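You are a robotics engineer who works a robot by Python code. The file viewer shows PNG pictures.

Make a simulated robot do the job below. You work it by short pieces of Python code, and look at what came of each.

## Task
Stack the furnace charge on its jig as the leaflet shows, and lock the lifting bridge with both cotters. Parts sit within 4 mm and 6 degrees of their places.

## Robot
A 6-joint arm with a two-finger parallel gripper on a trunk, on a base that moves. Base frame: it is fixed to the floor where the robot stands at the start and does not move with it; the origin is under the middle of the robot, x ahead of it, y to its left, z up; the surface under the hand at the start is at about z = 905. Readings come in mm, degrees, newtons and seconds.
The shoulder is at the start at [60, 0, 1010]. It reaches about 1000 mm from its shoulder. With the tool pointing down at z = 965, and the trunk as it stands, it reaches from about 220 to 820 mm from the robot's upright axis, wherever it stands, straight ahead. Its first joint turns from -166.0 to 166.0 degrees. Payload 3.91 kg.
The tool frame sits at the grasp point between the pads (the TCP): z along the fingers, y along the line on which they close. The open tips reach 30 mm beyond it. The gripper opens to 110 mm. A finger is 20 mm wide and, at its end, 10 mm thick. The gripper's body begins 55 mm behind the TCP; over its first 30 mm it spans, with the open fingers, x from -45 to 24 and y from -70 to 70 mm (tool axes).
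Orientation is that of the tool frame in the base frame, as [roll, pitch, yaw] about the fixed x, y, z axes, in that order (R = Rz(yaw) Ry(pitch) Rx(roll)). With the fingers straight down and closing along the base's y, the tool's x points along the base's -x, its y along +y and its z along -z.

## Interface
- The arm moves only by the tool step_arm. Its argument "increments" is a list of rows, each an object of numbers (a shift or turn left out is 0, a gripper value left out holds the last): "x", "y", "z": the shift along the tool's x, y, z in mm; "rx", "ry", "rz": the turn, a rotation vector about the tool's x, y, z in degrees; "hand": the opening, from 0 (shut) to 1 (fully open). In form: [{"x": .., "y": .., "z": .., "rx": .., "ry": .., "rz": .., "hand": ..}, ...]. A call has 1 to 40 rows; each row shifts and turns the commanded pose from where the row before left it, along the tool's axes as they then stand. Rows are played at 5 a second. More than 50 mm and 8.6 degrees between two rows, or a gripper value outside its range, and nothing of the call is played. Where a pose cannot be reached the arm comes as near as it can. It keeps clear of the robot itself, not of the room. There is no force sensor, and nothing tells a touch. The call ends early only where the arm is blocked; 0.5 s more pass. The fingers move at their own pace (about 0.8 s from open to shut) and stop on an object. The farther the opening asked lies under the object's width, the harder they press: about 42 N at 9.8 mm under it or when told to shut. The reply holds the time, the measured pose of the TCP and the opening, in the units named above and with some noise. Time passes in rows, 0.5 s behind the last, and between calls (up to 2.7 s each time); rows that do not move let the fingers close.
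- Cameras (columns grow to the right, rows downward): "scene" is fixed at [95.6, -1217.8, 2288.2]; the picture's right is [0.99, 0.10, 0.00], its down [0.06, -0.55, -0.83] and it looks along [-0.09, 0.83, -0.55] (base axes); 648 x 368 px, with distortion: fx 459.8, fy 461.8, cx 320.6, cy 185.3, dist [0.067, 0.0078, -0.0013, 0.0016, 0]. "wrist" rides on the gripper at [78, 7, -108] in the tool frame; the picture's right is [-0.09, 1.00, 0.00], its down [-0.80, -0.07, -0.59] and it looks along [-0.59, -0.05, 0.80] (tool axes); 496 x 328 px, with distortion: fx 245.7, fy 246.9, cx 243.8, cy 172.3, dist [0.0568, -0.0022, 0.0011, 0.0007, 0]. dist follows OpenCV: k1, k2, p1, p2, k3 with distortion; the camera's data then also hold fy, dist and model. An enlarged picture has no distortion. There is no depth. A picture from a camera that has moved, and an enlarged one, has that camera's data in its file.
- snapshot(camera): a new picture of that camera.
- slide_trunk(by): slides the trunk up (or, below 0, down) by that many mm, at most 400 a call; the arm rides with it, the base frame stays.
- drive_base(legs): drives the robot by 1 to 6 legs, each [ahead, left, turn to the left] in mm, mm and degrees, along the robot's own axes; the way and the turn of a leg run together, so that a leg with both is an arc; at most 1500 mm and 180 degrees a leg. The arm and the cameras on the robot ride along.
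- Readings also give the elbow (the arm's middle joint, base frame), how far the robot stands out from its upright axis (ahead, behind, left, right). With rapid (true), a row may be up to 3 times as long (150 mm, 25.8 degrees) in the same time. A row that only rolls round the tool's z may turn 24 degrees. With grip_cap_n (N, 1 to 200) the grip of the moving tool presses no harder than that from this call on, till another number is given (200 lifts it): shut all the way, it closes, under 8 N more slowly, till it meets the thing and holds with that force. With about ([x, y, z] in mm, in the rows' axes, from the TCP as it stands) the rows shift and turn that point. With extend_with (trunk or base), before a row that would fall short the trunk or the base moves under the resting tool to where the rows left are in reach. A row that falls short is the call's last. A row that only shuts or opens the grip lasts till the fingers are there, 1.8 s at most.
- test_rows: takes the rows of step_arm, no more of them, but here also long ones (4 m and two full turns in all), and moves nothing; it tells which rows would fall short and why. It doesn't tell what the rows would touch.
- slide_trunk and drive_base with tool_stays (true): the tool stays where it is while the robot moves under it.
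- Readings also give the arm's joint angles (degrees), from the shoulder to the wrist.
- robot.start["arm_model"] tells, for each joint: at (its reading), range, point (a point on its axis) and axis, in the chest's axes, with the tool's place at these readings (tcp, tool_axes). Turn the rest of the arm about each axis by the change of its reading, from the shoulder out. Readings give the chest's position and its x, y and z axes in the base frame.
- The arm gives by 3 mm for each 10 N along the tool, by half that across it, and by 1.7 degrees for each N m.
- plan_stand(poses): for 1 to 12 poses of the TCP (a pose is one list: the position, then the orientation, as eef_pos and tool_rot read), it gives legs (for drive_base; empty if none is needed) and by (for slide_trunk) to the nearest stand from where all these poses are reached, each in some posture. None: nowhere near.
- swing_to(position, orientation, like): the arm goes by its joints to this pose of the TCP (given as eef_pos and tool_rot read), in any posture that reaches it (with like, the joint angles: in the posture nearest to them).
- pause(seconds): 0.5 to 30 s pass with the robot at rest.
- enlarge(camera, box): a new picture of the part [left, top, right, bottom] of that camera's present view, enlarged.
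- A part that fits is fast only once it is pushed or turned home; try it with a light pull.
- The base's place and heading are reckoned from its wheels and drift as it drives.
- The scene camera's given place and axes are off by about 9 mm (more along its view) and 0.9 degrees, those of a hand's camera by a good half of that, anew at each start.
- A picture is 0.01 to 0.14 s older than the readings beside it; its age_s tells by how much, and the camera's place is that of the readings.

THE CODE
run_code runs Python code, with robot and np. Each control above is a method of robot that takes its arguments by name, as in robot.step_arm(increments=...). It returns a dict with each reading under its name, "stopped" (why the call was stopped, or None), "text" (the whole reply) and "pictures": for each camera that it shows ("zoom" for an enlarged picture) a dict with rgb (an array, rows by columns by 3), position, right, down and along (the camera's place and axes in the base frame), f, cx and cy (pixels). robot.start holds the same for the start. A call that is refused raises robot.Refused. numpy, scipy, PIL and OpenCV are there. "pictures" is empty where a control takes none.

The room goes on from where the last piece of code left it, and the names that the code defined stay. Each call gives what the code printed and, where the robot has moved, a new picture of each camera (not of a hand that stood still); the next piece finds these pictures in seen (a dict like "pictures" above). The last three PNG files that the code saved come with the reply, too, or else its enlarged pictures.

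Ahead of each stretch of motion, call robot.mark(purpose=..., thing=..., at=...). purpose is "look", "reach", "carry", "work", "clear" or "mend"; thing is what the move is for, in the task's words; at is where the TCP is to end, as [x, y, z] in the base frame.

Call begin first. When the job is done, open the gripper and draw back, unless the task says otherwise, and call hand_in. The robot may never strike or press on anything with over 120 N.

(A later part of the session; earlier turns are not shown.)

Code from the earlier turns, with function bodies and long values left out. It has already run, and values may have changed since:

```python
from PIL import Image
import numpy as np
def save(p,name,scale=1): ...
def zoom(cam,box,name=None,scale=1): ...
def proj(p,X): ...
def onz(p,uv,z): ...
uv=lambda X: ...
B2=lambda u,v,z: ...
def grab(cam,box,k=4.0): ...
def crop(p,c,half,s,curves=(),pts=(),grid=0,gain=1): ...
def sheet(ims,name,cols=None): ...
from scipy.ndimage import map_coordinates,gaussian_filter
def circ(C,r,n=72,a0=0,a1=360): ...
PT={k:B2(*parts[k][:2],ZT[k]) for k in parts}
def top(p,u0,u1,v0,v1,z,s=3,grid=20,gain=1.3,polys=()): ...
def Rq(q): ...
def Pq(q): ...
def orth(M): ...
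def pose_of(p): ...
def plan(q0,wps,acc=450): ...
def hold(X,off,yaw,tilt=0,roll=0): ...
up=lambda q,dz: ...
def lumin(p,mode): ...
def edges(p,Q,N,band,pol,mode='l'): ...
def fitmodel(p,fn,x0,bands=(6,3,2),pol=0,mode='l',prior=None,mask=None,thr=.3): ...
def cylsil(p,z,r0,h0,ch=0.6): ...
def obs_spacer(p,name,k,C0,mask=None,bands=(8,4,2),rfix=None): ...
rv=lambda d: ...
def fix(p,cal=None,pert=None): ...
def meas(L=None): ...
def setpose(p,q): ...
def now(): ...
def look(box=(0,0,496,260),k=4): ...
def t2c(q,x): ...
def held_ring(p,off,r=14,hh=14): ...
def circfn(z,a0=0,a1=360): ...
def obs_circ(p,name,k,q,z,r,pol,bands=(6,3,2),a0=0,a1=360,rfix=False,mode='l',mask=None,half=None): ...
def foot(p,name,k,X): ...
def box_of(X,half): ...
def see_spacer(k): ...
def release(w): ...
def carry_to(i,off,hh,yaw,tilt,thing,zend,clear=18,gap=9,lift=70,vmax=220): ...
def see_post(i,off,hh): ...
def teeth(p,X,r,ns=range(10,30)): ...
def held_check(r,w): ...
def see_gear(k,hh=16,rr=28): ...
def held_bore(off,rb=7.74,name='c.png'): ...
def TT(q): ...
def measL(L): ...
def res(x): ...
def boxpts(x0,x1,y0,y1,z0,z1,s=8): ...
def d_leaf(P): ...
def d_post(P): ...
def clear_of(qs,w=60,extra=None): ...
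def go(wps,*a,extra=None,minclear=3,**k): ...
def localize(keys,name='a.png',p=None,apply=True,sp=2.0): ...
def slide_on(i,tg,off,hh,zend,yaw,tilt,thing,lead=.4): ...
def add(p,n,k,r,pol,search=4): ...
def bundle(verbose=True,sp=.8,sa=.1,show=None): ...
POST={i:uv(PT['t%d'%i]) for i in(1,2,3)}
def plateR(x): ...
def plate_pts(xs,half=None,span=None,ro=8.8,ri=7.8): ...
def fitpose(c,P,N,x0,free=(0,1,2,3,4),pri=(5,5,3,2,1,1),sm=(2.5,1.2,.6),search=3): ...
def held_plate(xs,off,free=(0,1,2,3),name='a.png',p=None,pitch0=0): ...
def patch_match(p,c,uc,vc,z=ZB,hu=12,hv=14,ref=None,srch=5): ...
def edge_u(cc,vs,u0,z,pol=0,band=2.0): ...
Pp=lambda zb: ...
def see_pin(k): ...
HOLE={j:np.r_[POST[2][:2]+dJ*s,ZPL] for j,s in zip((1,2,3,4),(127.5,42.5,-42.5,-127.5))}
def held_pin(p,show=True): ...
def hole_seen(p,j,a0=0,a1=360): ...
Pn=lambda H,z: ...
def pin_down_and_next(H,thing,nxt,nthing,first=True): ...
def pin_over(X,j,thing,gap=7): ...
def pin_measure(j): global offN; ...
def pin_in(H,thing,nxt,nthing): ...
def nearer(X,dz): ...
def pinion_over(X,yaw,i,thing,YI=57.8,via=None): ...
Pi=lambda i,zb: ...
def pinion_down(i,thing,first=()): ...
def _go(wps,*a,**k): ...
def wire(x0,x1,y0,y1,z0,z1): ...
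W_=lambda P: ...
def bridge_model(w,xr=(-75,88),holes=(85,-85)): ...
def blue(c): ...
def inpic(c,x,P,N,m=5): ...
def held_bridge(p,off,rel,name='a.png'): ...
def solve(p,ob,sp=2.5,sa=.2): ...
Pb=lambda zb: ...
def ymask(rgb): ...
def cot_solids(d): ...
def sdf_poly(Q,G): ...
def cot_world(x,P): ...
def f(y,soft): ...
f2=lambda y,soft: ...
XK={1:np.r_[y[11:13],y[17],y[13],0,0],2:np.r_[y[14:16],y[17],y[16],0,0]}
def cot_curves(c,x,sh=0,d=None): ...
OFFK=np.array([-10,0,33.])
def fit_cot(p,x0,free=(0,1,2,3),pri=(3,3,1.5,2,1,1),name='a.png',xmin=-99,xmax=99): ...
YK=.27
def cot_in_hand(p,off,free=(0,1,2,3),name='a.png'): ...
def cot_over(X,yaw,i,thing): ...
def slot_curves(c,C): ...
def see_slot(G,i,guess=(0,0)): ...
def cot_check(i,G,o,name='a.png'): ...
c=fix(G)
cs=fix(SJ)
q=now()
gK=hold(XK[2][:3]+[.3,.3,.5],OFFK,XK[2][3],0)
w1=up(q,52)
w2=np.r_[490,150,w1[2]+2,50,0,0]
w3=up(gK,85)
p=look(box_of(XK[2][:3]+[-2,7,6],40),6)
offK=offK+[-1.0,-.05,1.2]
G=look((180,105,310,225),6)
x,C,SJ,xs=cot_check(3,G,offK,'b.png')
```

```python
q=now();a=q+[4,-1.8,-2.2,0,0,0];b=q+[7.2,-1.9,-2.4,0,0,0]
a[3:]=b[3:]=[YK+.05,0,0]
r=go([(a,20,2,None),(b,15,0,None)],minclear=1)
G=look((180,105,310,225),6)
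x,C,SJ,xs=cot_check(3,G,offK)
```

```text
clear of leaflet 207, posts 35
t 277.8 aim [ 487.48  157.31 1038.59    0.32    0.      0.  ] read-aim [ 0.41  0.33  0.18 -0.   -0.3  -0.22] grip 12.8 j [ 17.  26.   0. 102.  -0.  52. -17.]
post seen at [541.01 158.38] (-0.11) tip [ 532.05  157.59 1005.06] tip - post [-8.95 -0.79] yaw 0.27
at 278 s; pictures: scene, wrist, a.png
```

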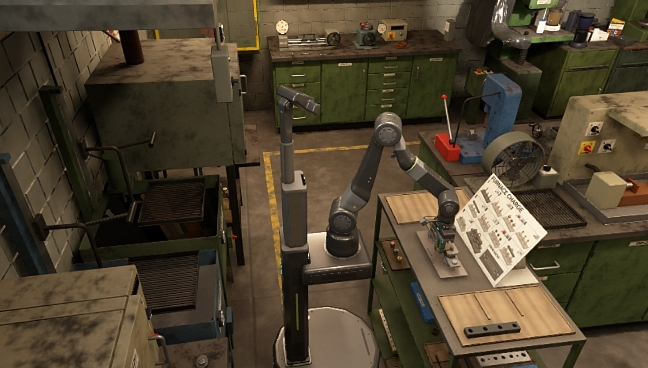

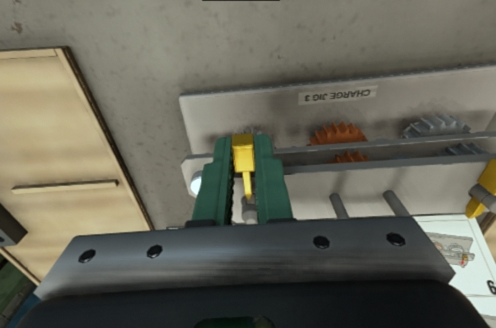

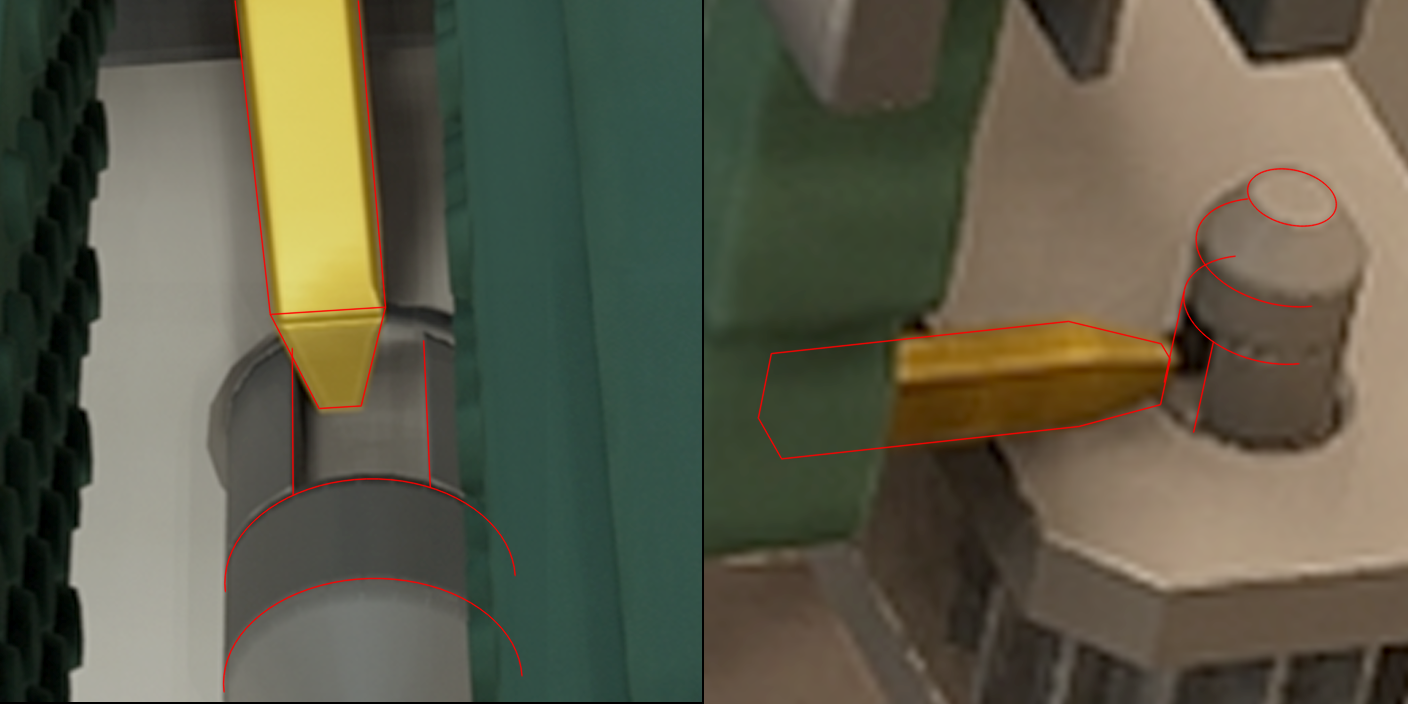

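```python
q=now();a=q+[2,.6,0,0,0,0];b=q+[19,.6,-.1,0,0,0]
a[3:]=b[3:]=[YK+.05,0,0]
robot.mark(purpose='work',thing='second cotter',at=list(Pq(q+[33.5,.6,-.1,0,0,0])))
r=go([(a,12,1,None),(b,22,0,None)],minclear=-1)
G=look((180,105,310,225),6)
x,C,SJ,xs=cot_check(3,G,offK)
```

```text
clear of leaflet 190, posts 17
t 279.2 aim [ 506.61  158.01 1038.54    0.32    0.      0.  ] read-aim [ 0.32  0.16  1.35 -0.03 -0.16 -0.22] grip 12.8 j [ 16.  28.   0.  99.  -0.  53. -16.]
post seen at [540.31 157.98] (-0.11) tip [ 551.12  158.23 1005.33] tip - post [10.82  0.25] yaw 0.26
at 279 s; pictures: scene, wrist, a.png
```

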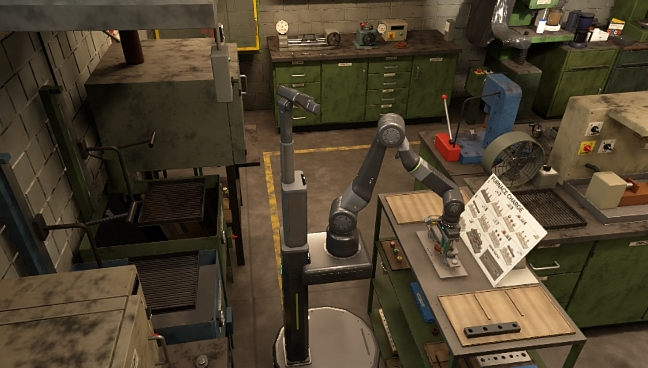

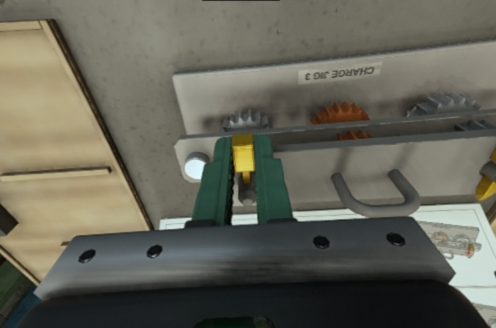

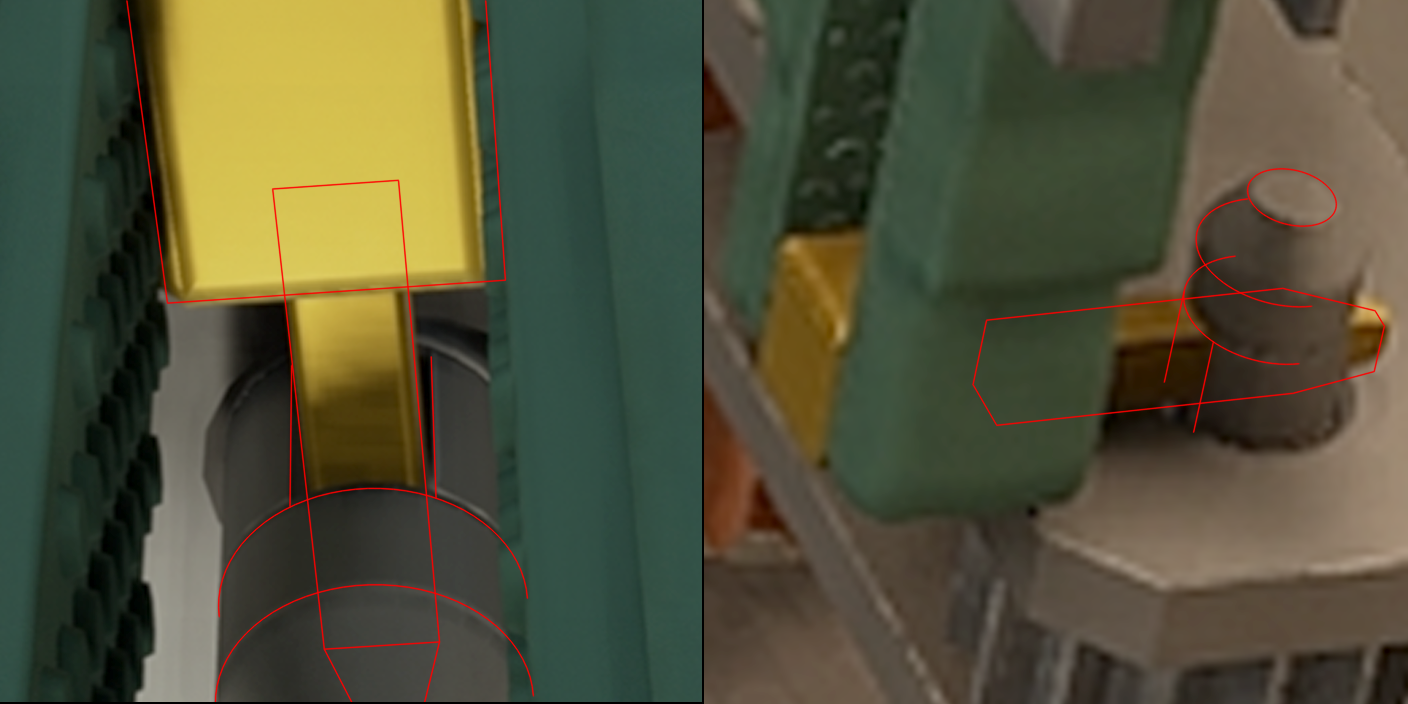

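```python
q=now();b=q+[15,0,-.9,0,0,0];b[3:]=[YK+.05,0,0]
r=go([(b,18,0,None)],minclear=-1)
G=look((180,105,310,225),6);save(G,'b.png',.8)
print('head front',t2c(now(),offK))
SJ=grab('scene',[428,232,473,262],6);cs=fix(SJ)
xs=np.r_[POST[3][0]-7.3,POST[3][1],1004,YK,0,0]
sheet([crop(cs,proj(cs,B2(POST[3][0],POST[3][1],1010)),(62,38),8,curves=cot_curves(cs,xs)[3:]+[proj(cs,circ(PT['t3'],3.7))],gain=1.3)],'a.png')
```

```text
clear of leaflet 177, posts 3
t 280.7 aim [ 521.7   158.06 1038.05    0.32    0.      0.  ] read-aim [-1.42 -1.07  0.97  0.   -0.22 -0.2 ] grip 12.8 j [ 16.  30.   0.  96.  -0.  54. -16.]
head front [ 531.7  157.8 1004.7]
at 281 s; pictures: scene, wrist, b.png, a.png
```

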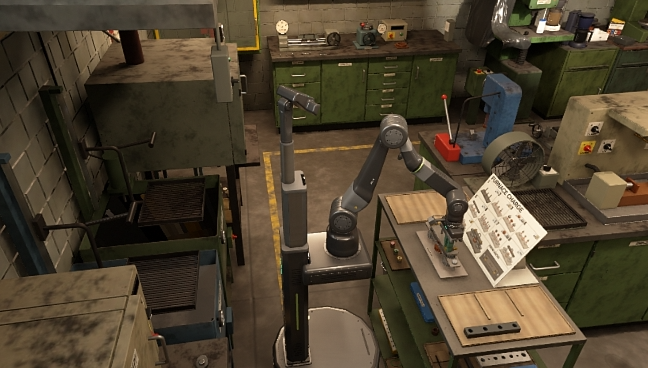

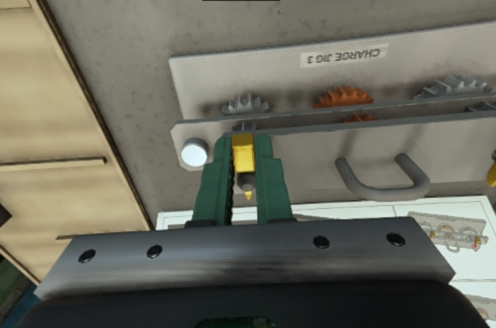

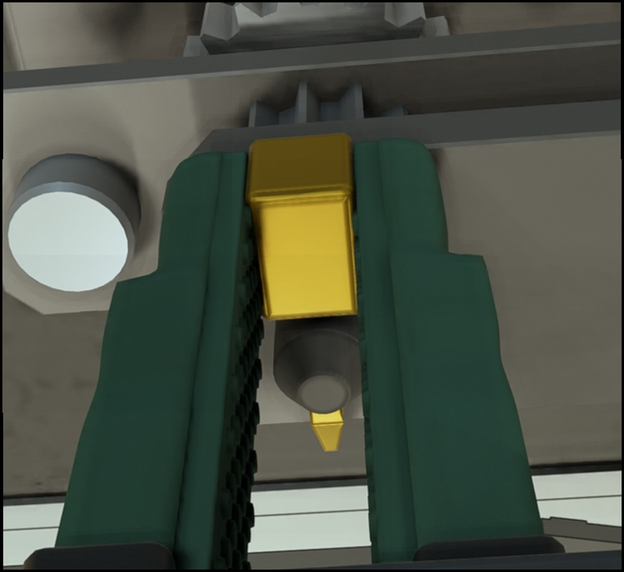

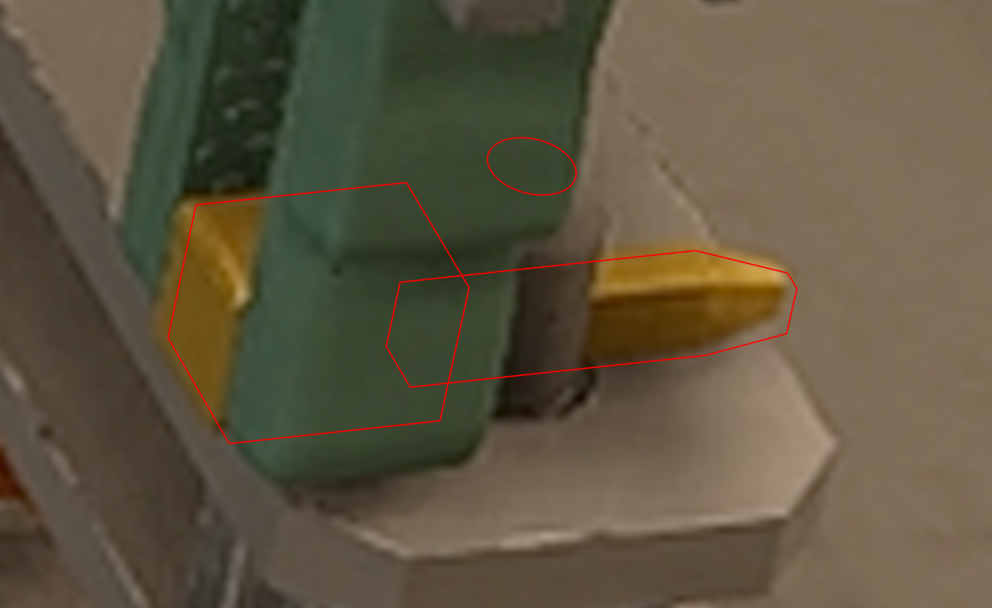

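```python
q=now();b=q+[1.7,0,-.6,0,0,0];b[3:]=[YK+.05,0,0]
r=go([(b,8,0,None)],minclear=-1)
G=look((180,105,310,225),6);save(G,'b.png',.8)
SJ=grab('scene',[428,232,473,262],6);cs=fix(SJ)
sheet([crop(cs,proj(cs,B2(POST[3][0],POST[3][1],1010)),(62,38),8,curves=cot_curves(cs,xs)[3:]+[proj(cs,circ(PT['t3'],3.7))],gain=1.3)],'a.png')
```

```text
clear of leaflet 176, posts 2
t 281.3 aim [ 522.98  157.74 1037.74    0.32    0.      0.  ] read-aim [-0.92 -0.24  0.14 -0.06  0.5   0.52] grip 12.8 j [ 16.  30.   0.  96.   0.  55. -17.]
at 281 s; pictures: scene, wrist, b.png, a.png
```

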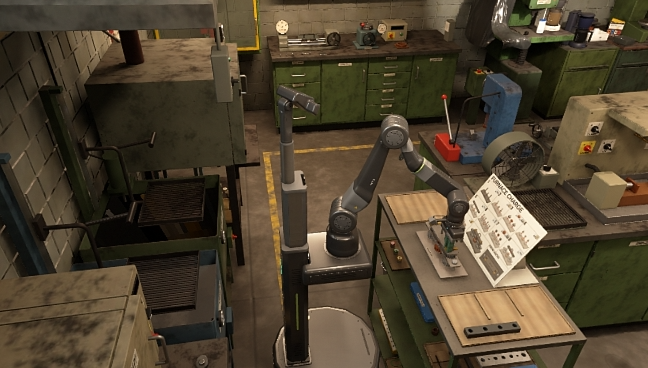

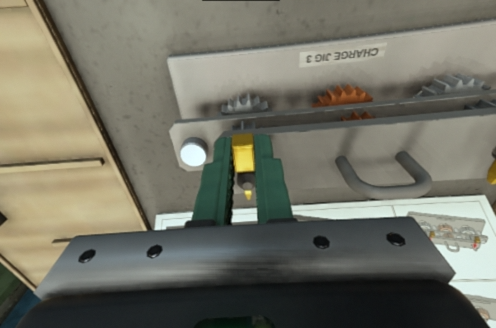

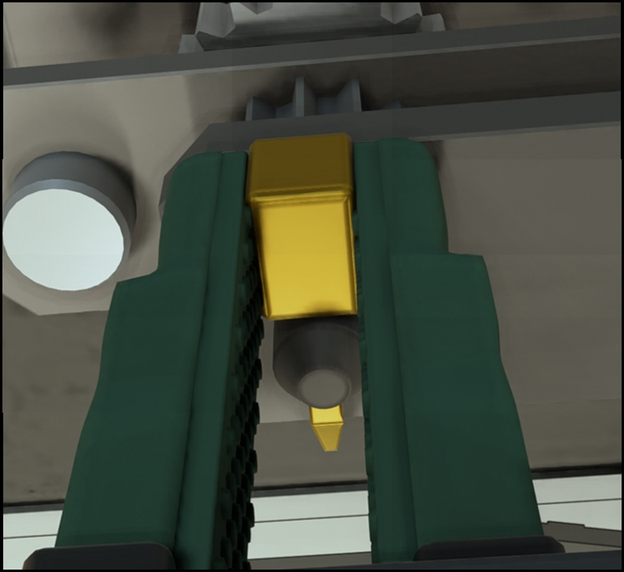

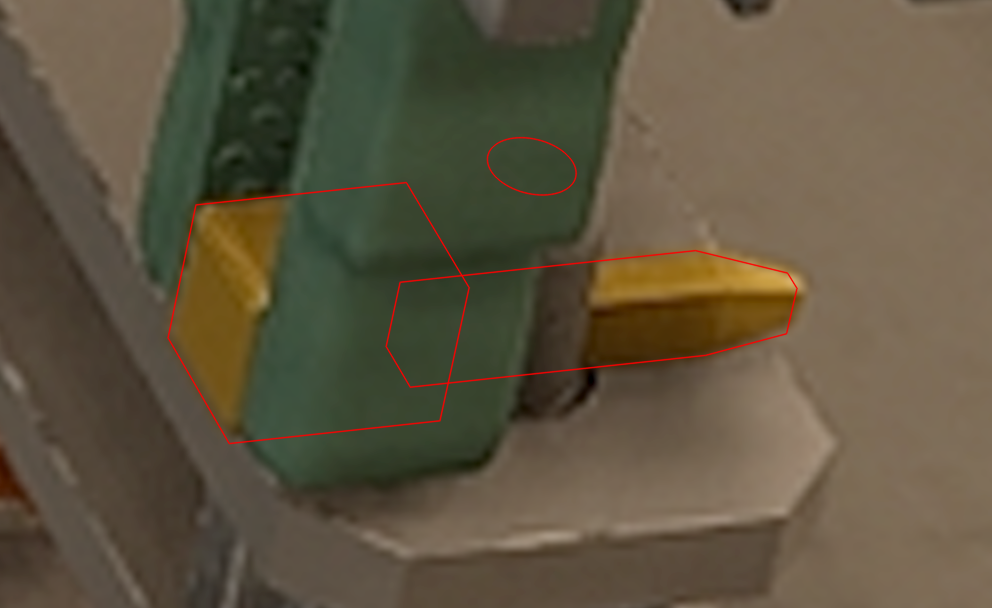

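```python
q=now();end=np.r_[535,243,1180,0,0,0]
robot.mark(purpose='clear',thing='second cotter',at=list(Pq(end)))
release(26)
r=go([(up(q,45),120,15,None),(up(q,70)+[0,10,0,0,0,0],180,20,110),(end,180,0,None)],minclear=0,wide=False)
VF=look((60,0,440,170),6);c=fix(VF)
sheet([np.ascontiguousarray(np.rot90(top(c,470,610,80,405,1004,4.5,1000,1.15),1))],'a.png')
save(VF,'b.png',.65)
SJ=grab('scene',[405,205,485,290],6);save(SJ,'c.png',1.6)
```

```text
clear of leaflet 176, posts 7
t 284.4 aim [ 535.  243. 1180.    0.    0.    0.] read-aim [ 0.97 -0.44  2.67 -0.07 -0.11  0.02] grip 110.1 j [ 4. 17.  0. 87.  0. 76. -4.]
at 284 s; pictures: scene, wrist, a.png, b.png, c.png
```

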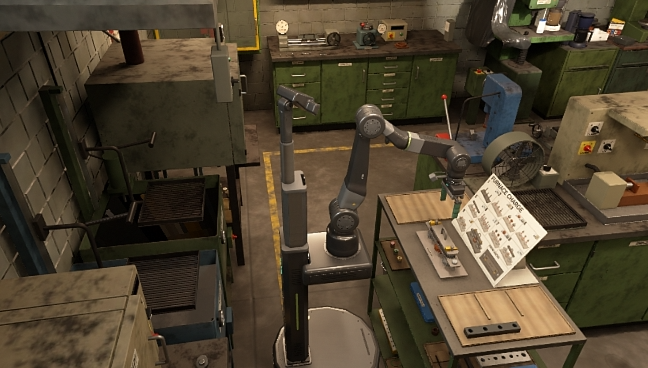

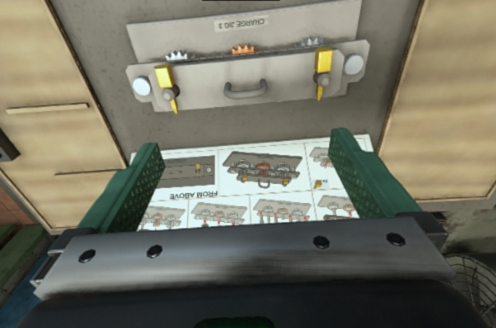

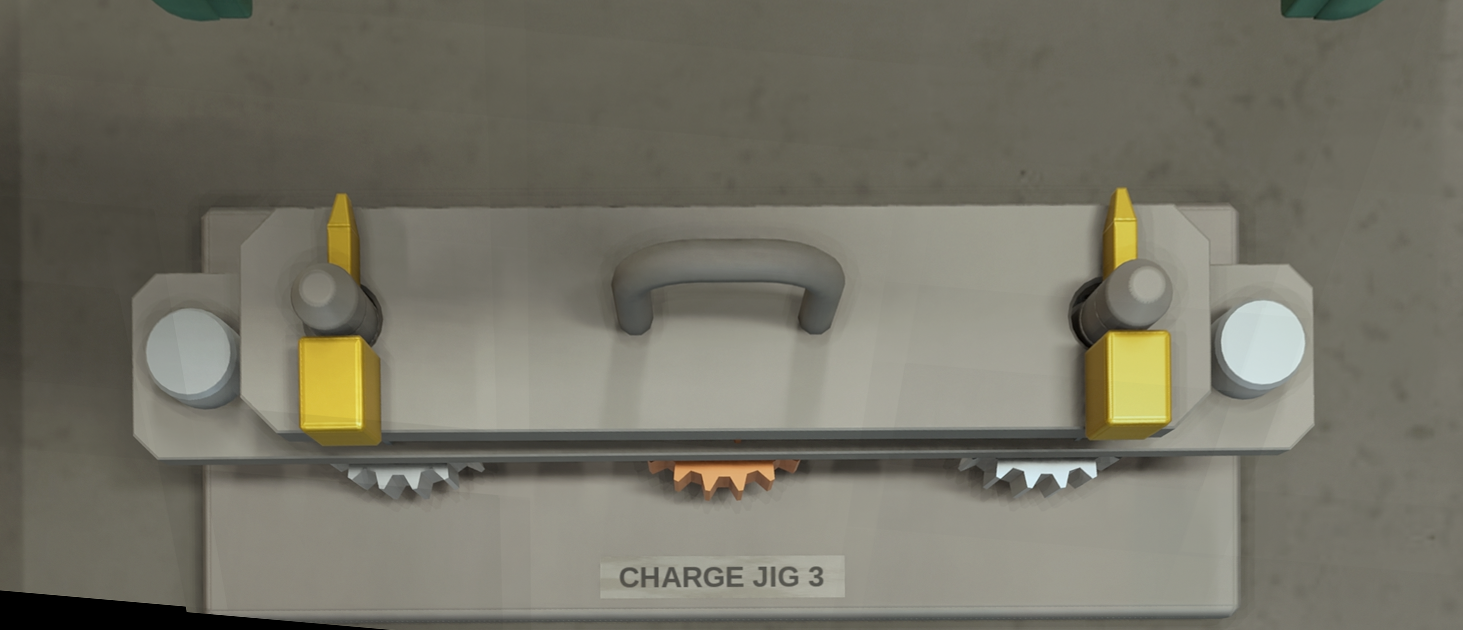

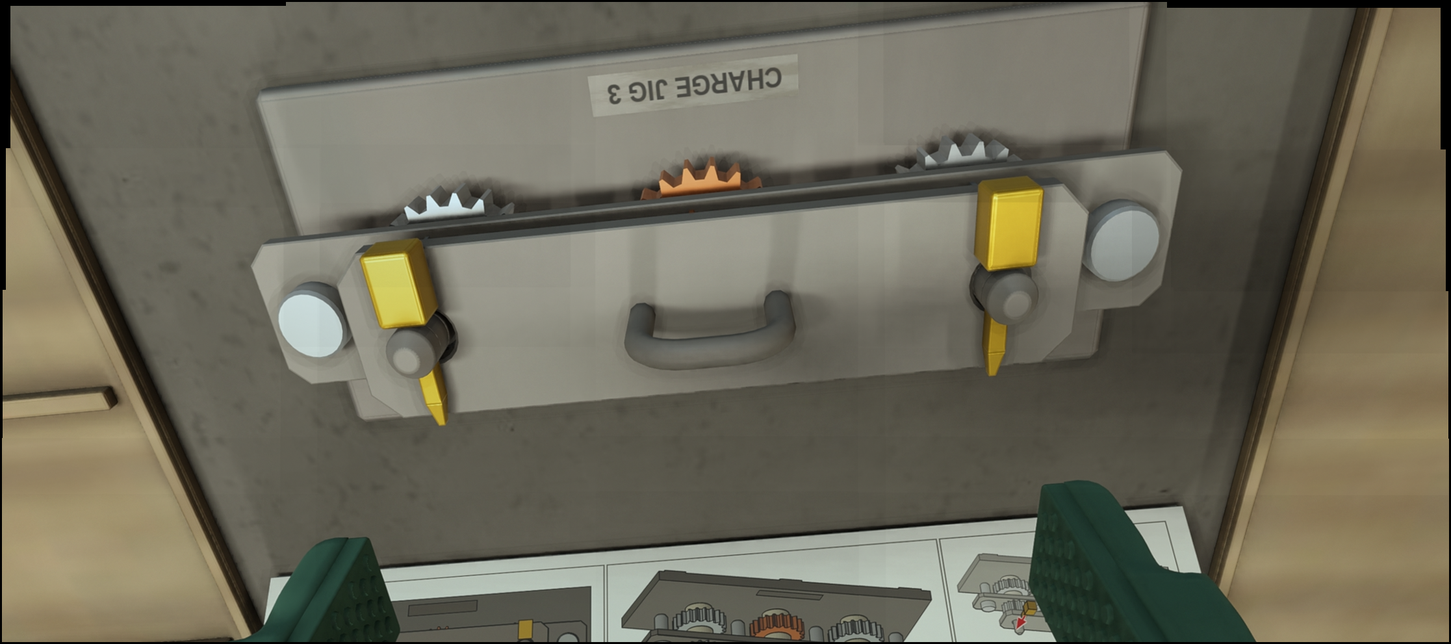

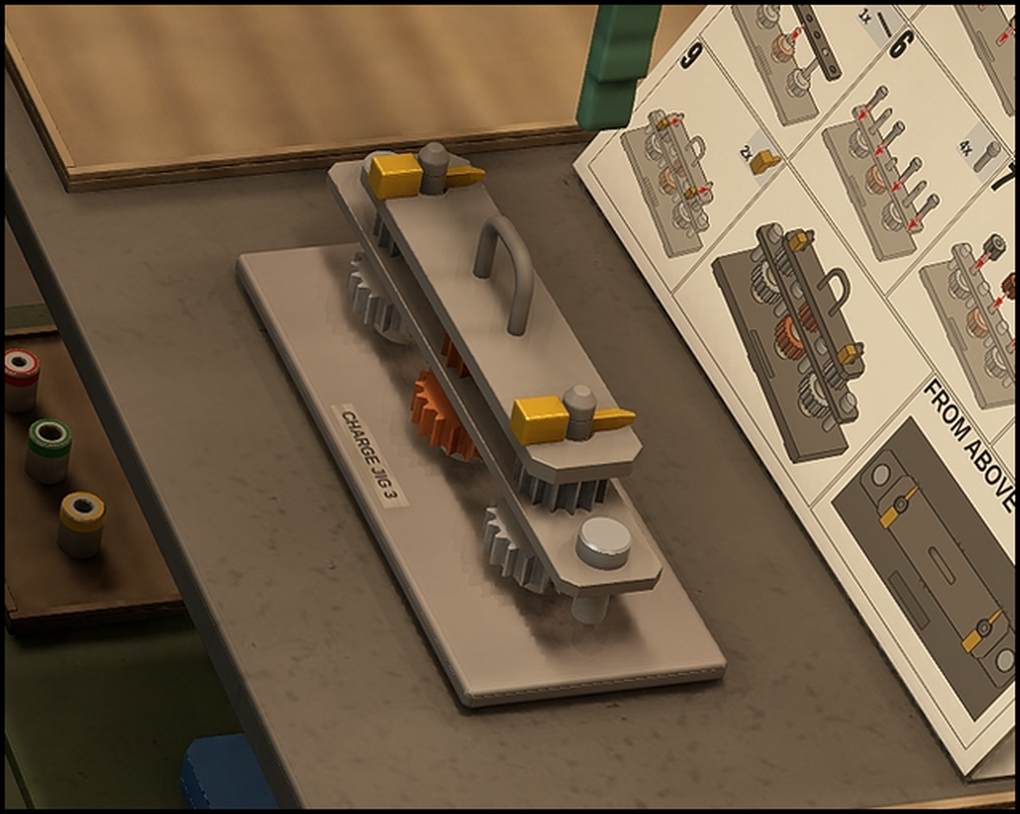

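```python
p,dx=localize({'t1':(3.7,-1),'t3':(3.7,-1)},p=VF,name=None,apply=False)
VFc=setpose(dict(VF),VF['q']+dx);c=fix(VFc)
for i,tip,hd in ((1,(993,374),(1011,268)),(3,(441,424),(405,326))):
    a=uv(onz(c,np.array(tip)/.65,1004+5.4));b=uv(onz(c,np.array(hd)/.65,1004+15.3))
    print('cotter',i,'head front - post',(b-POST[i])[:2],'tip - post',(a-POST[i])[:2],'heading %.1f'%np.degrees(np.arctan2(*(a-b)[[1,0]])))
for j,q_ in ((1,(1124,238)),(4,(311,324))):
    C,_=obs_circ(VFc,None,'pin',np.array(q_)/.65,984,10,-1);print('  off its place by',(uv(C)-HOLE[j])[:2])
A=zoom('scene',[370,160,600,368]);Image.fromarray(A['rgb']).save('a.png')
s0=np.asarray(robot.start['pictures']['scene']['rgb']);s1=np.asarray(robot.snapshot(camera='scene')['pictures']['scene']['rgb'])
d=np.abs(gaussian_filter(s0.astype(float),(.7,.7,0))-gaussian_filter(s1.astype(float),(.7,.7,0))).mean(2)
Image.fromarray(np.clip(d*5,0,255).astype(np.uint8)).resize((1296,736)).save('b.png')
```

```text
None t1 [ 538.54  328.16 1026.07] r 3.77 e 0.26 fr 0.78
None t3 [ 539.34  157.79 1025.9 ] r 3.72 e 0.12 fr 0.99
pose correction [ 0.24 -0.09 -0.24  0.   -0.   -0.  ] res [-0.02 -0.01  0.02  0.01]
cotter 1 head front - post [-8.  -0.9] tip - post [25.6 -0.3] heading 1.0
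cotter 3 head front - post [-7.7  0.1] tip - post [26.1 -0.4] heading -0.8
None pin [536.73 370.32 984.  ] r 10.69 e 0.36 fr 0.74
  off its place by [-1.9 -0.1]
None pin [539.8  115.71 984.  ] r 9.94 e 0.07 fr 1.00
  off its place by [-0.   0.3]
at 284 s; pictures: a.png, b.png
```

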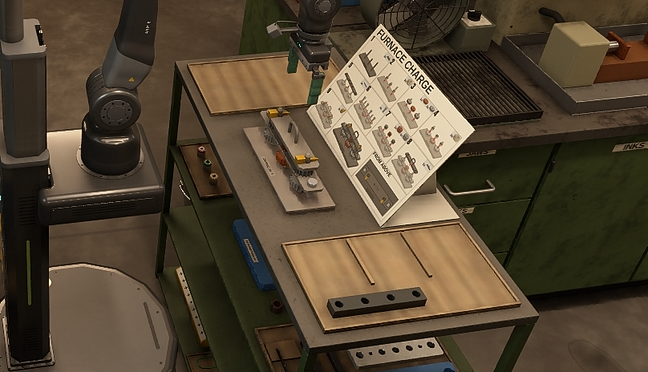

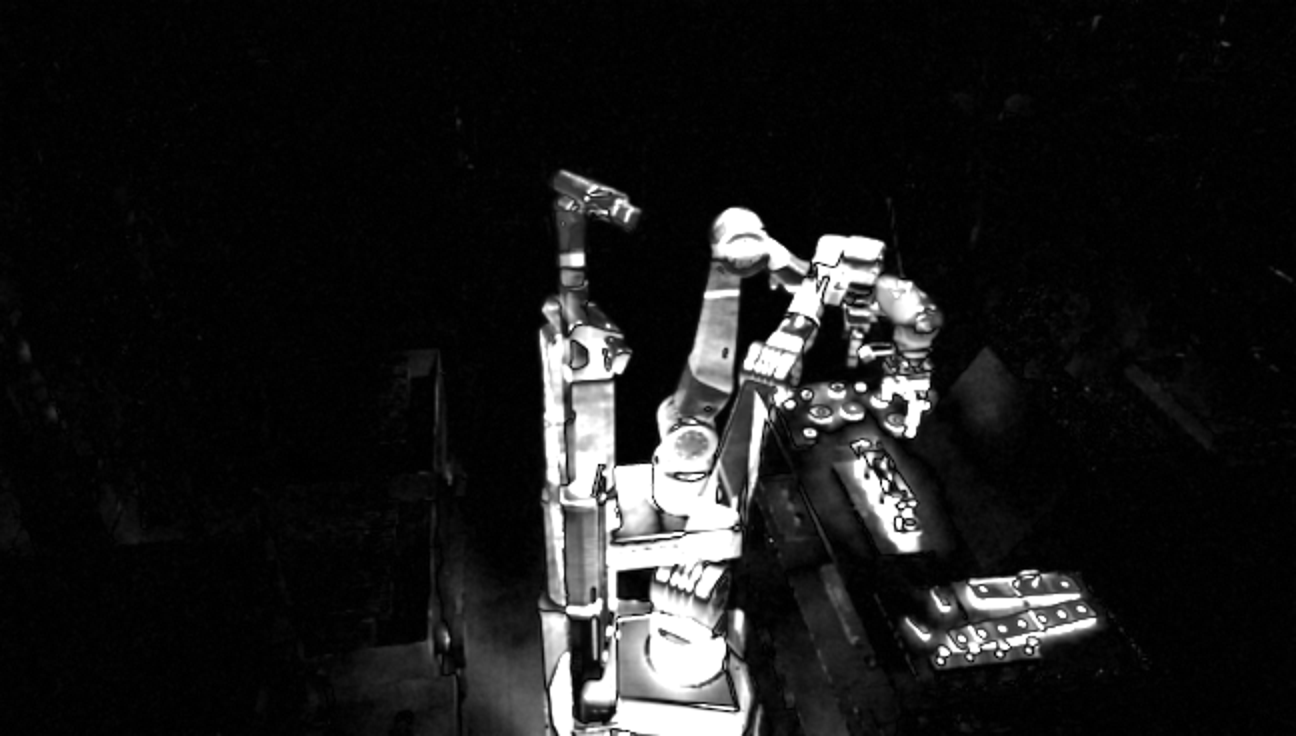

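Request:
hand_in()

```text
Handed in.
```

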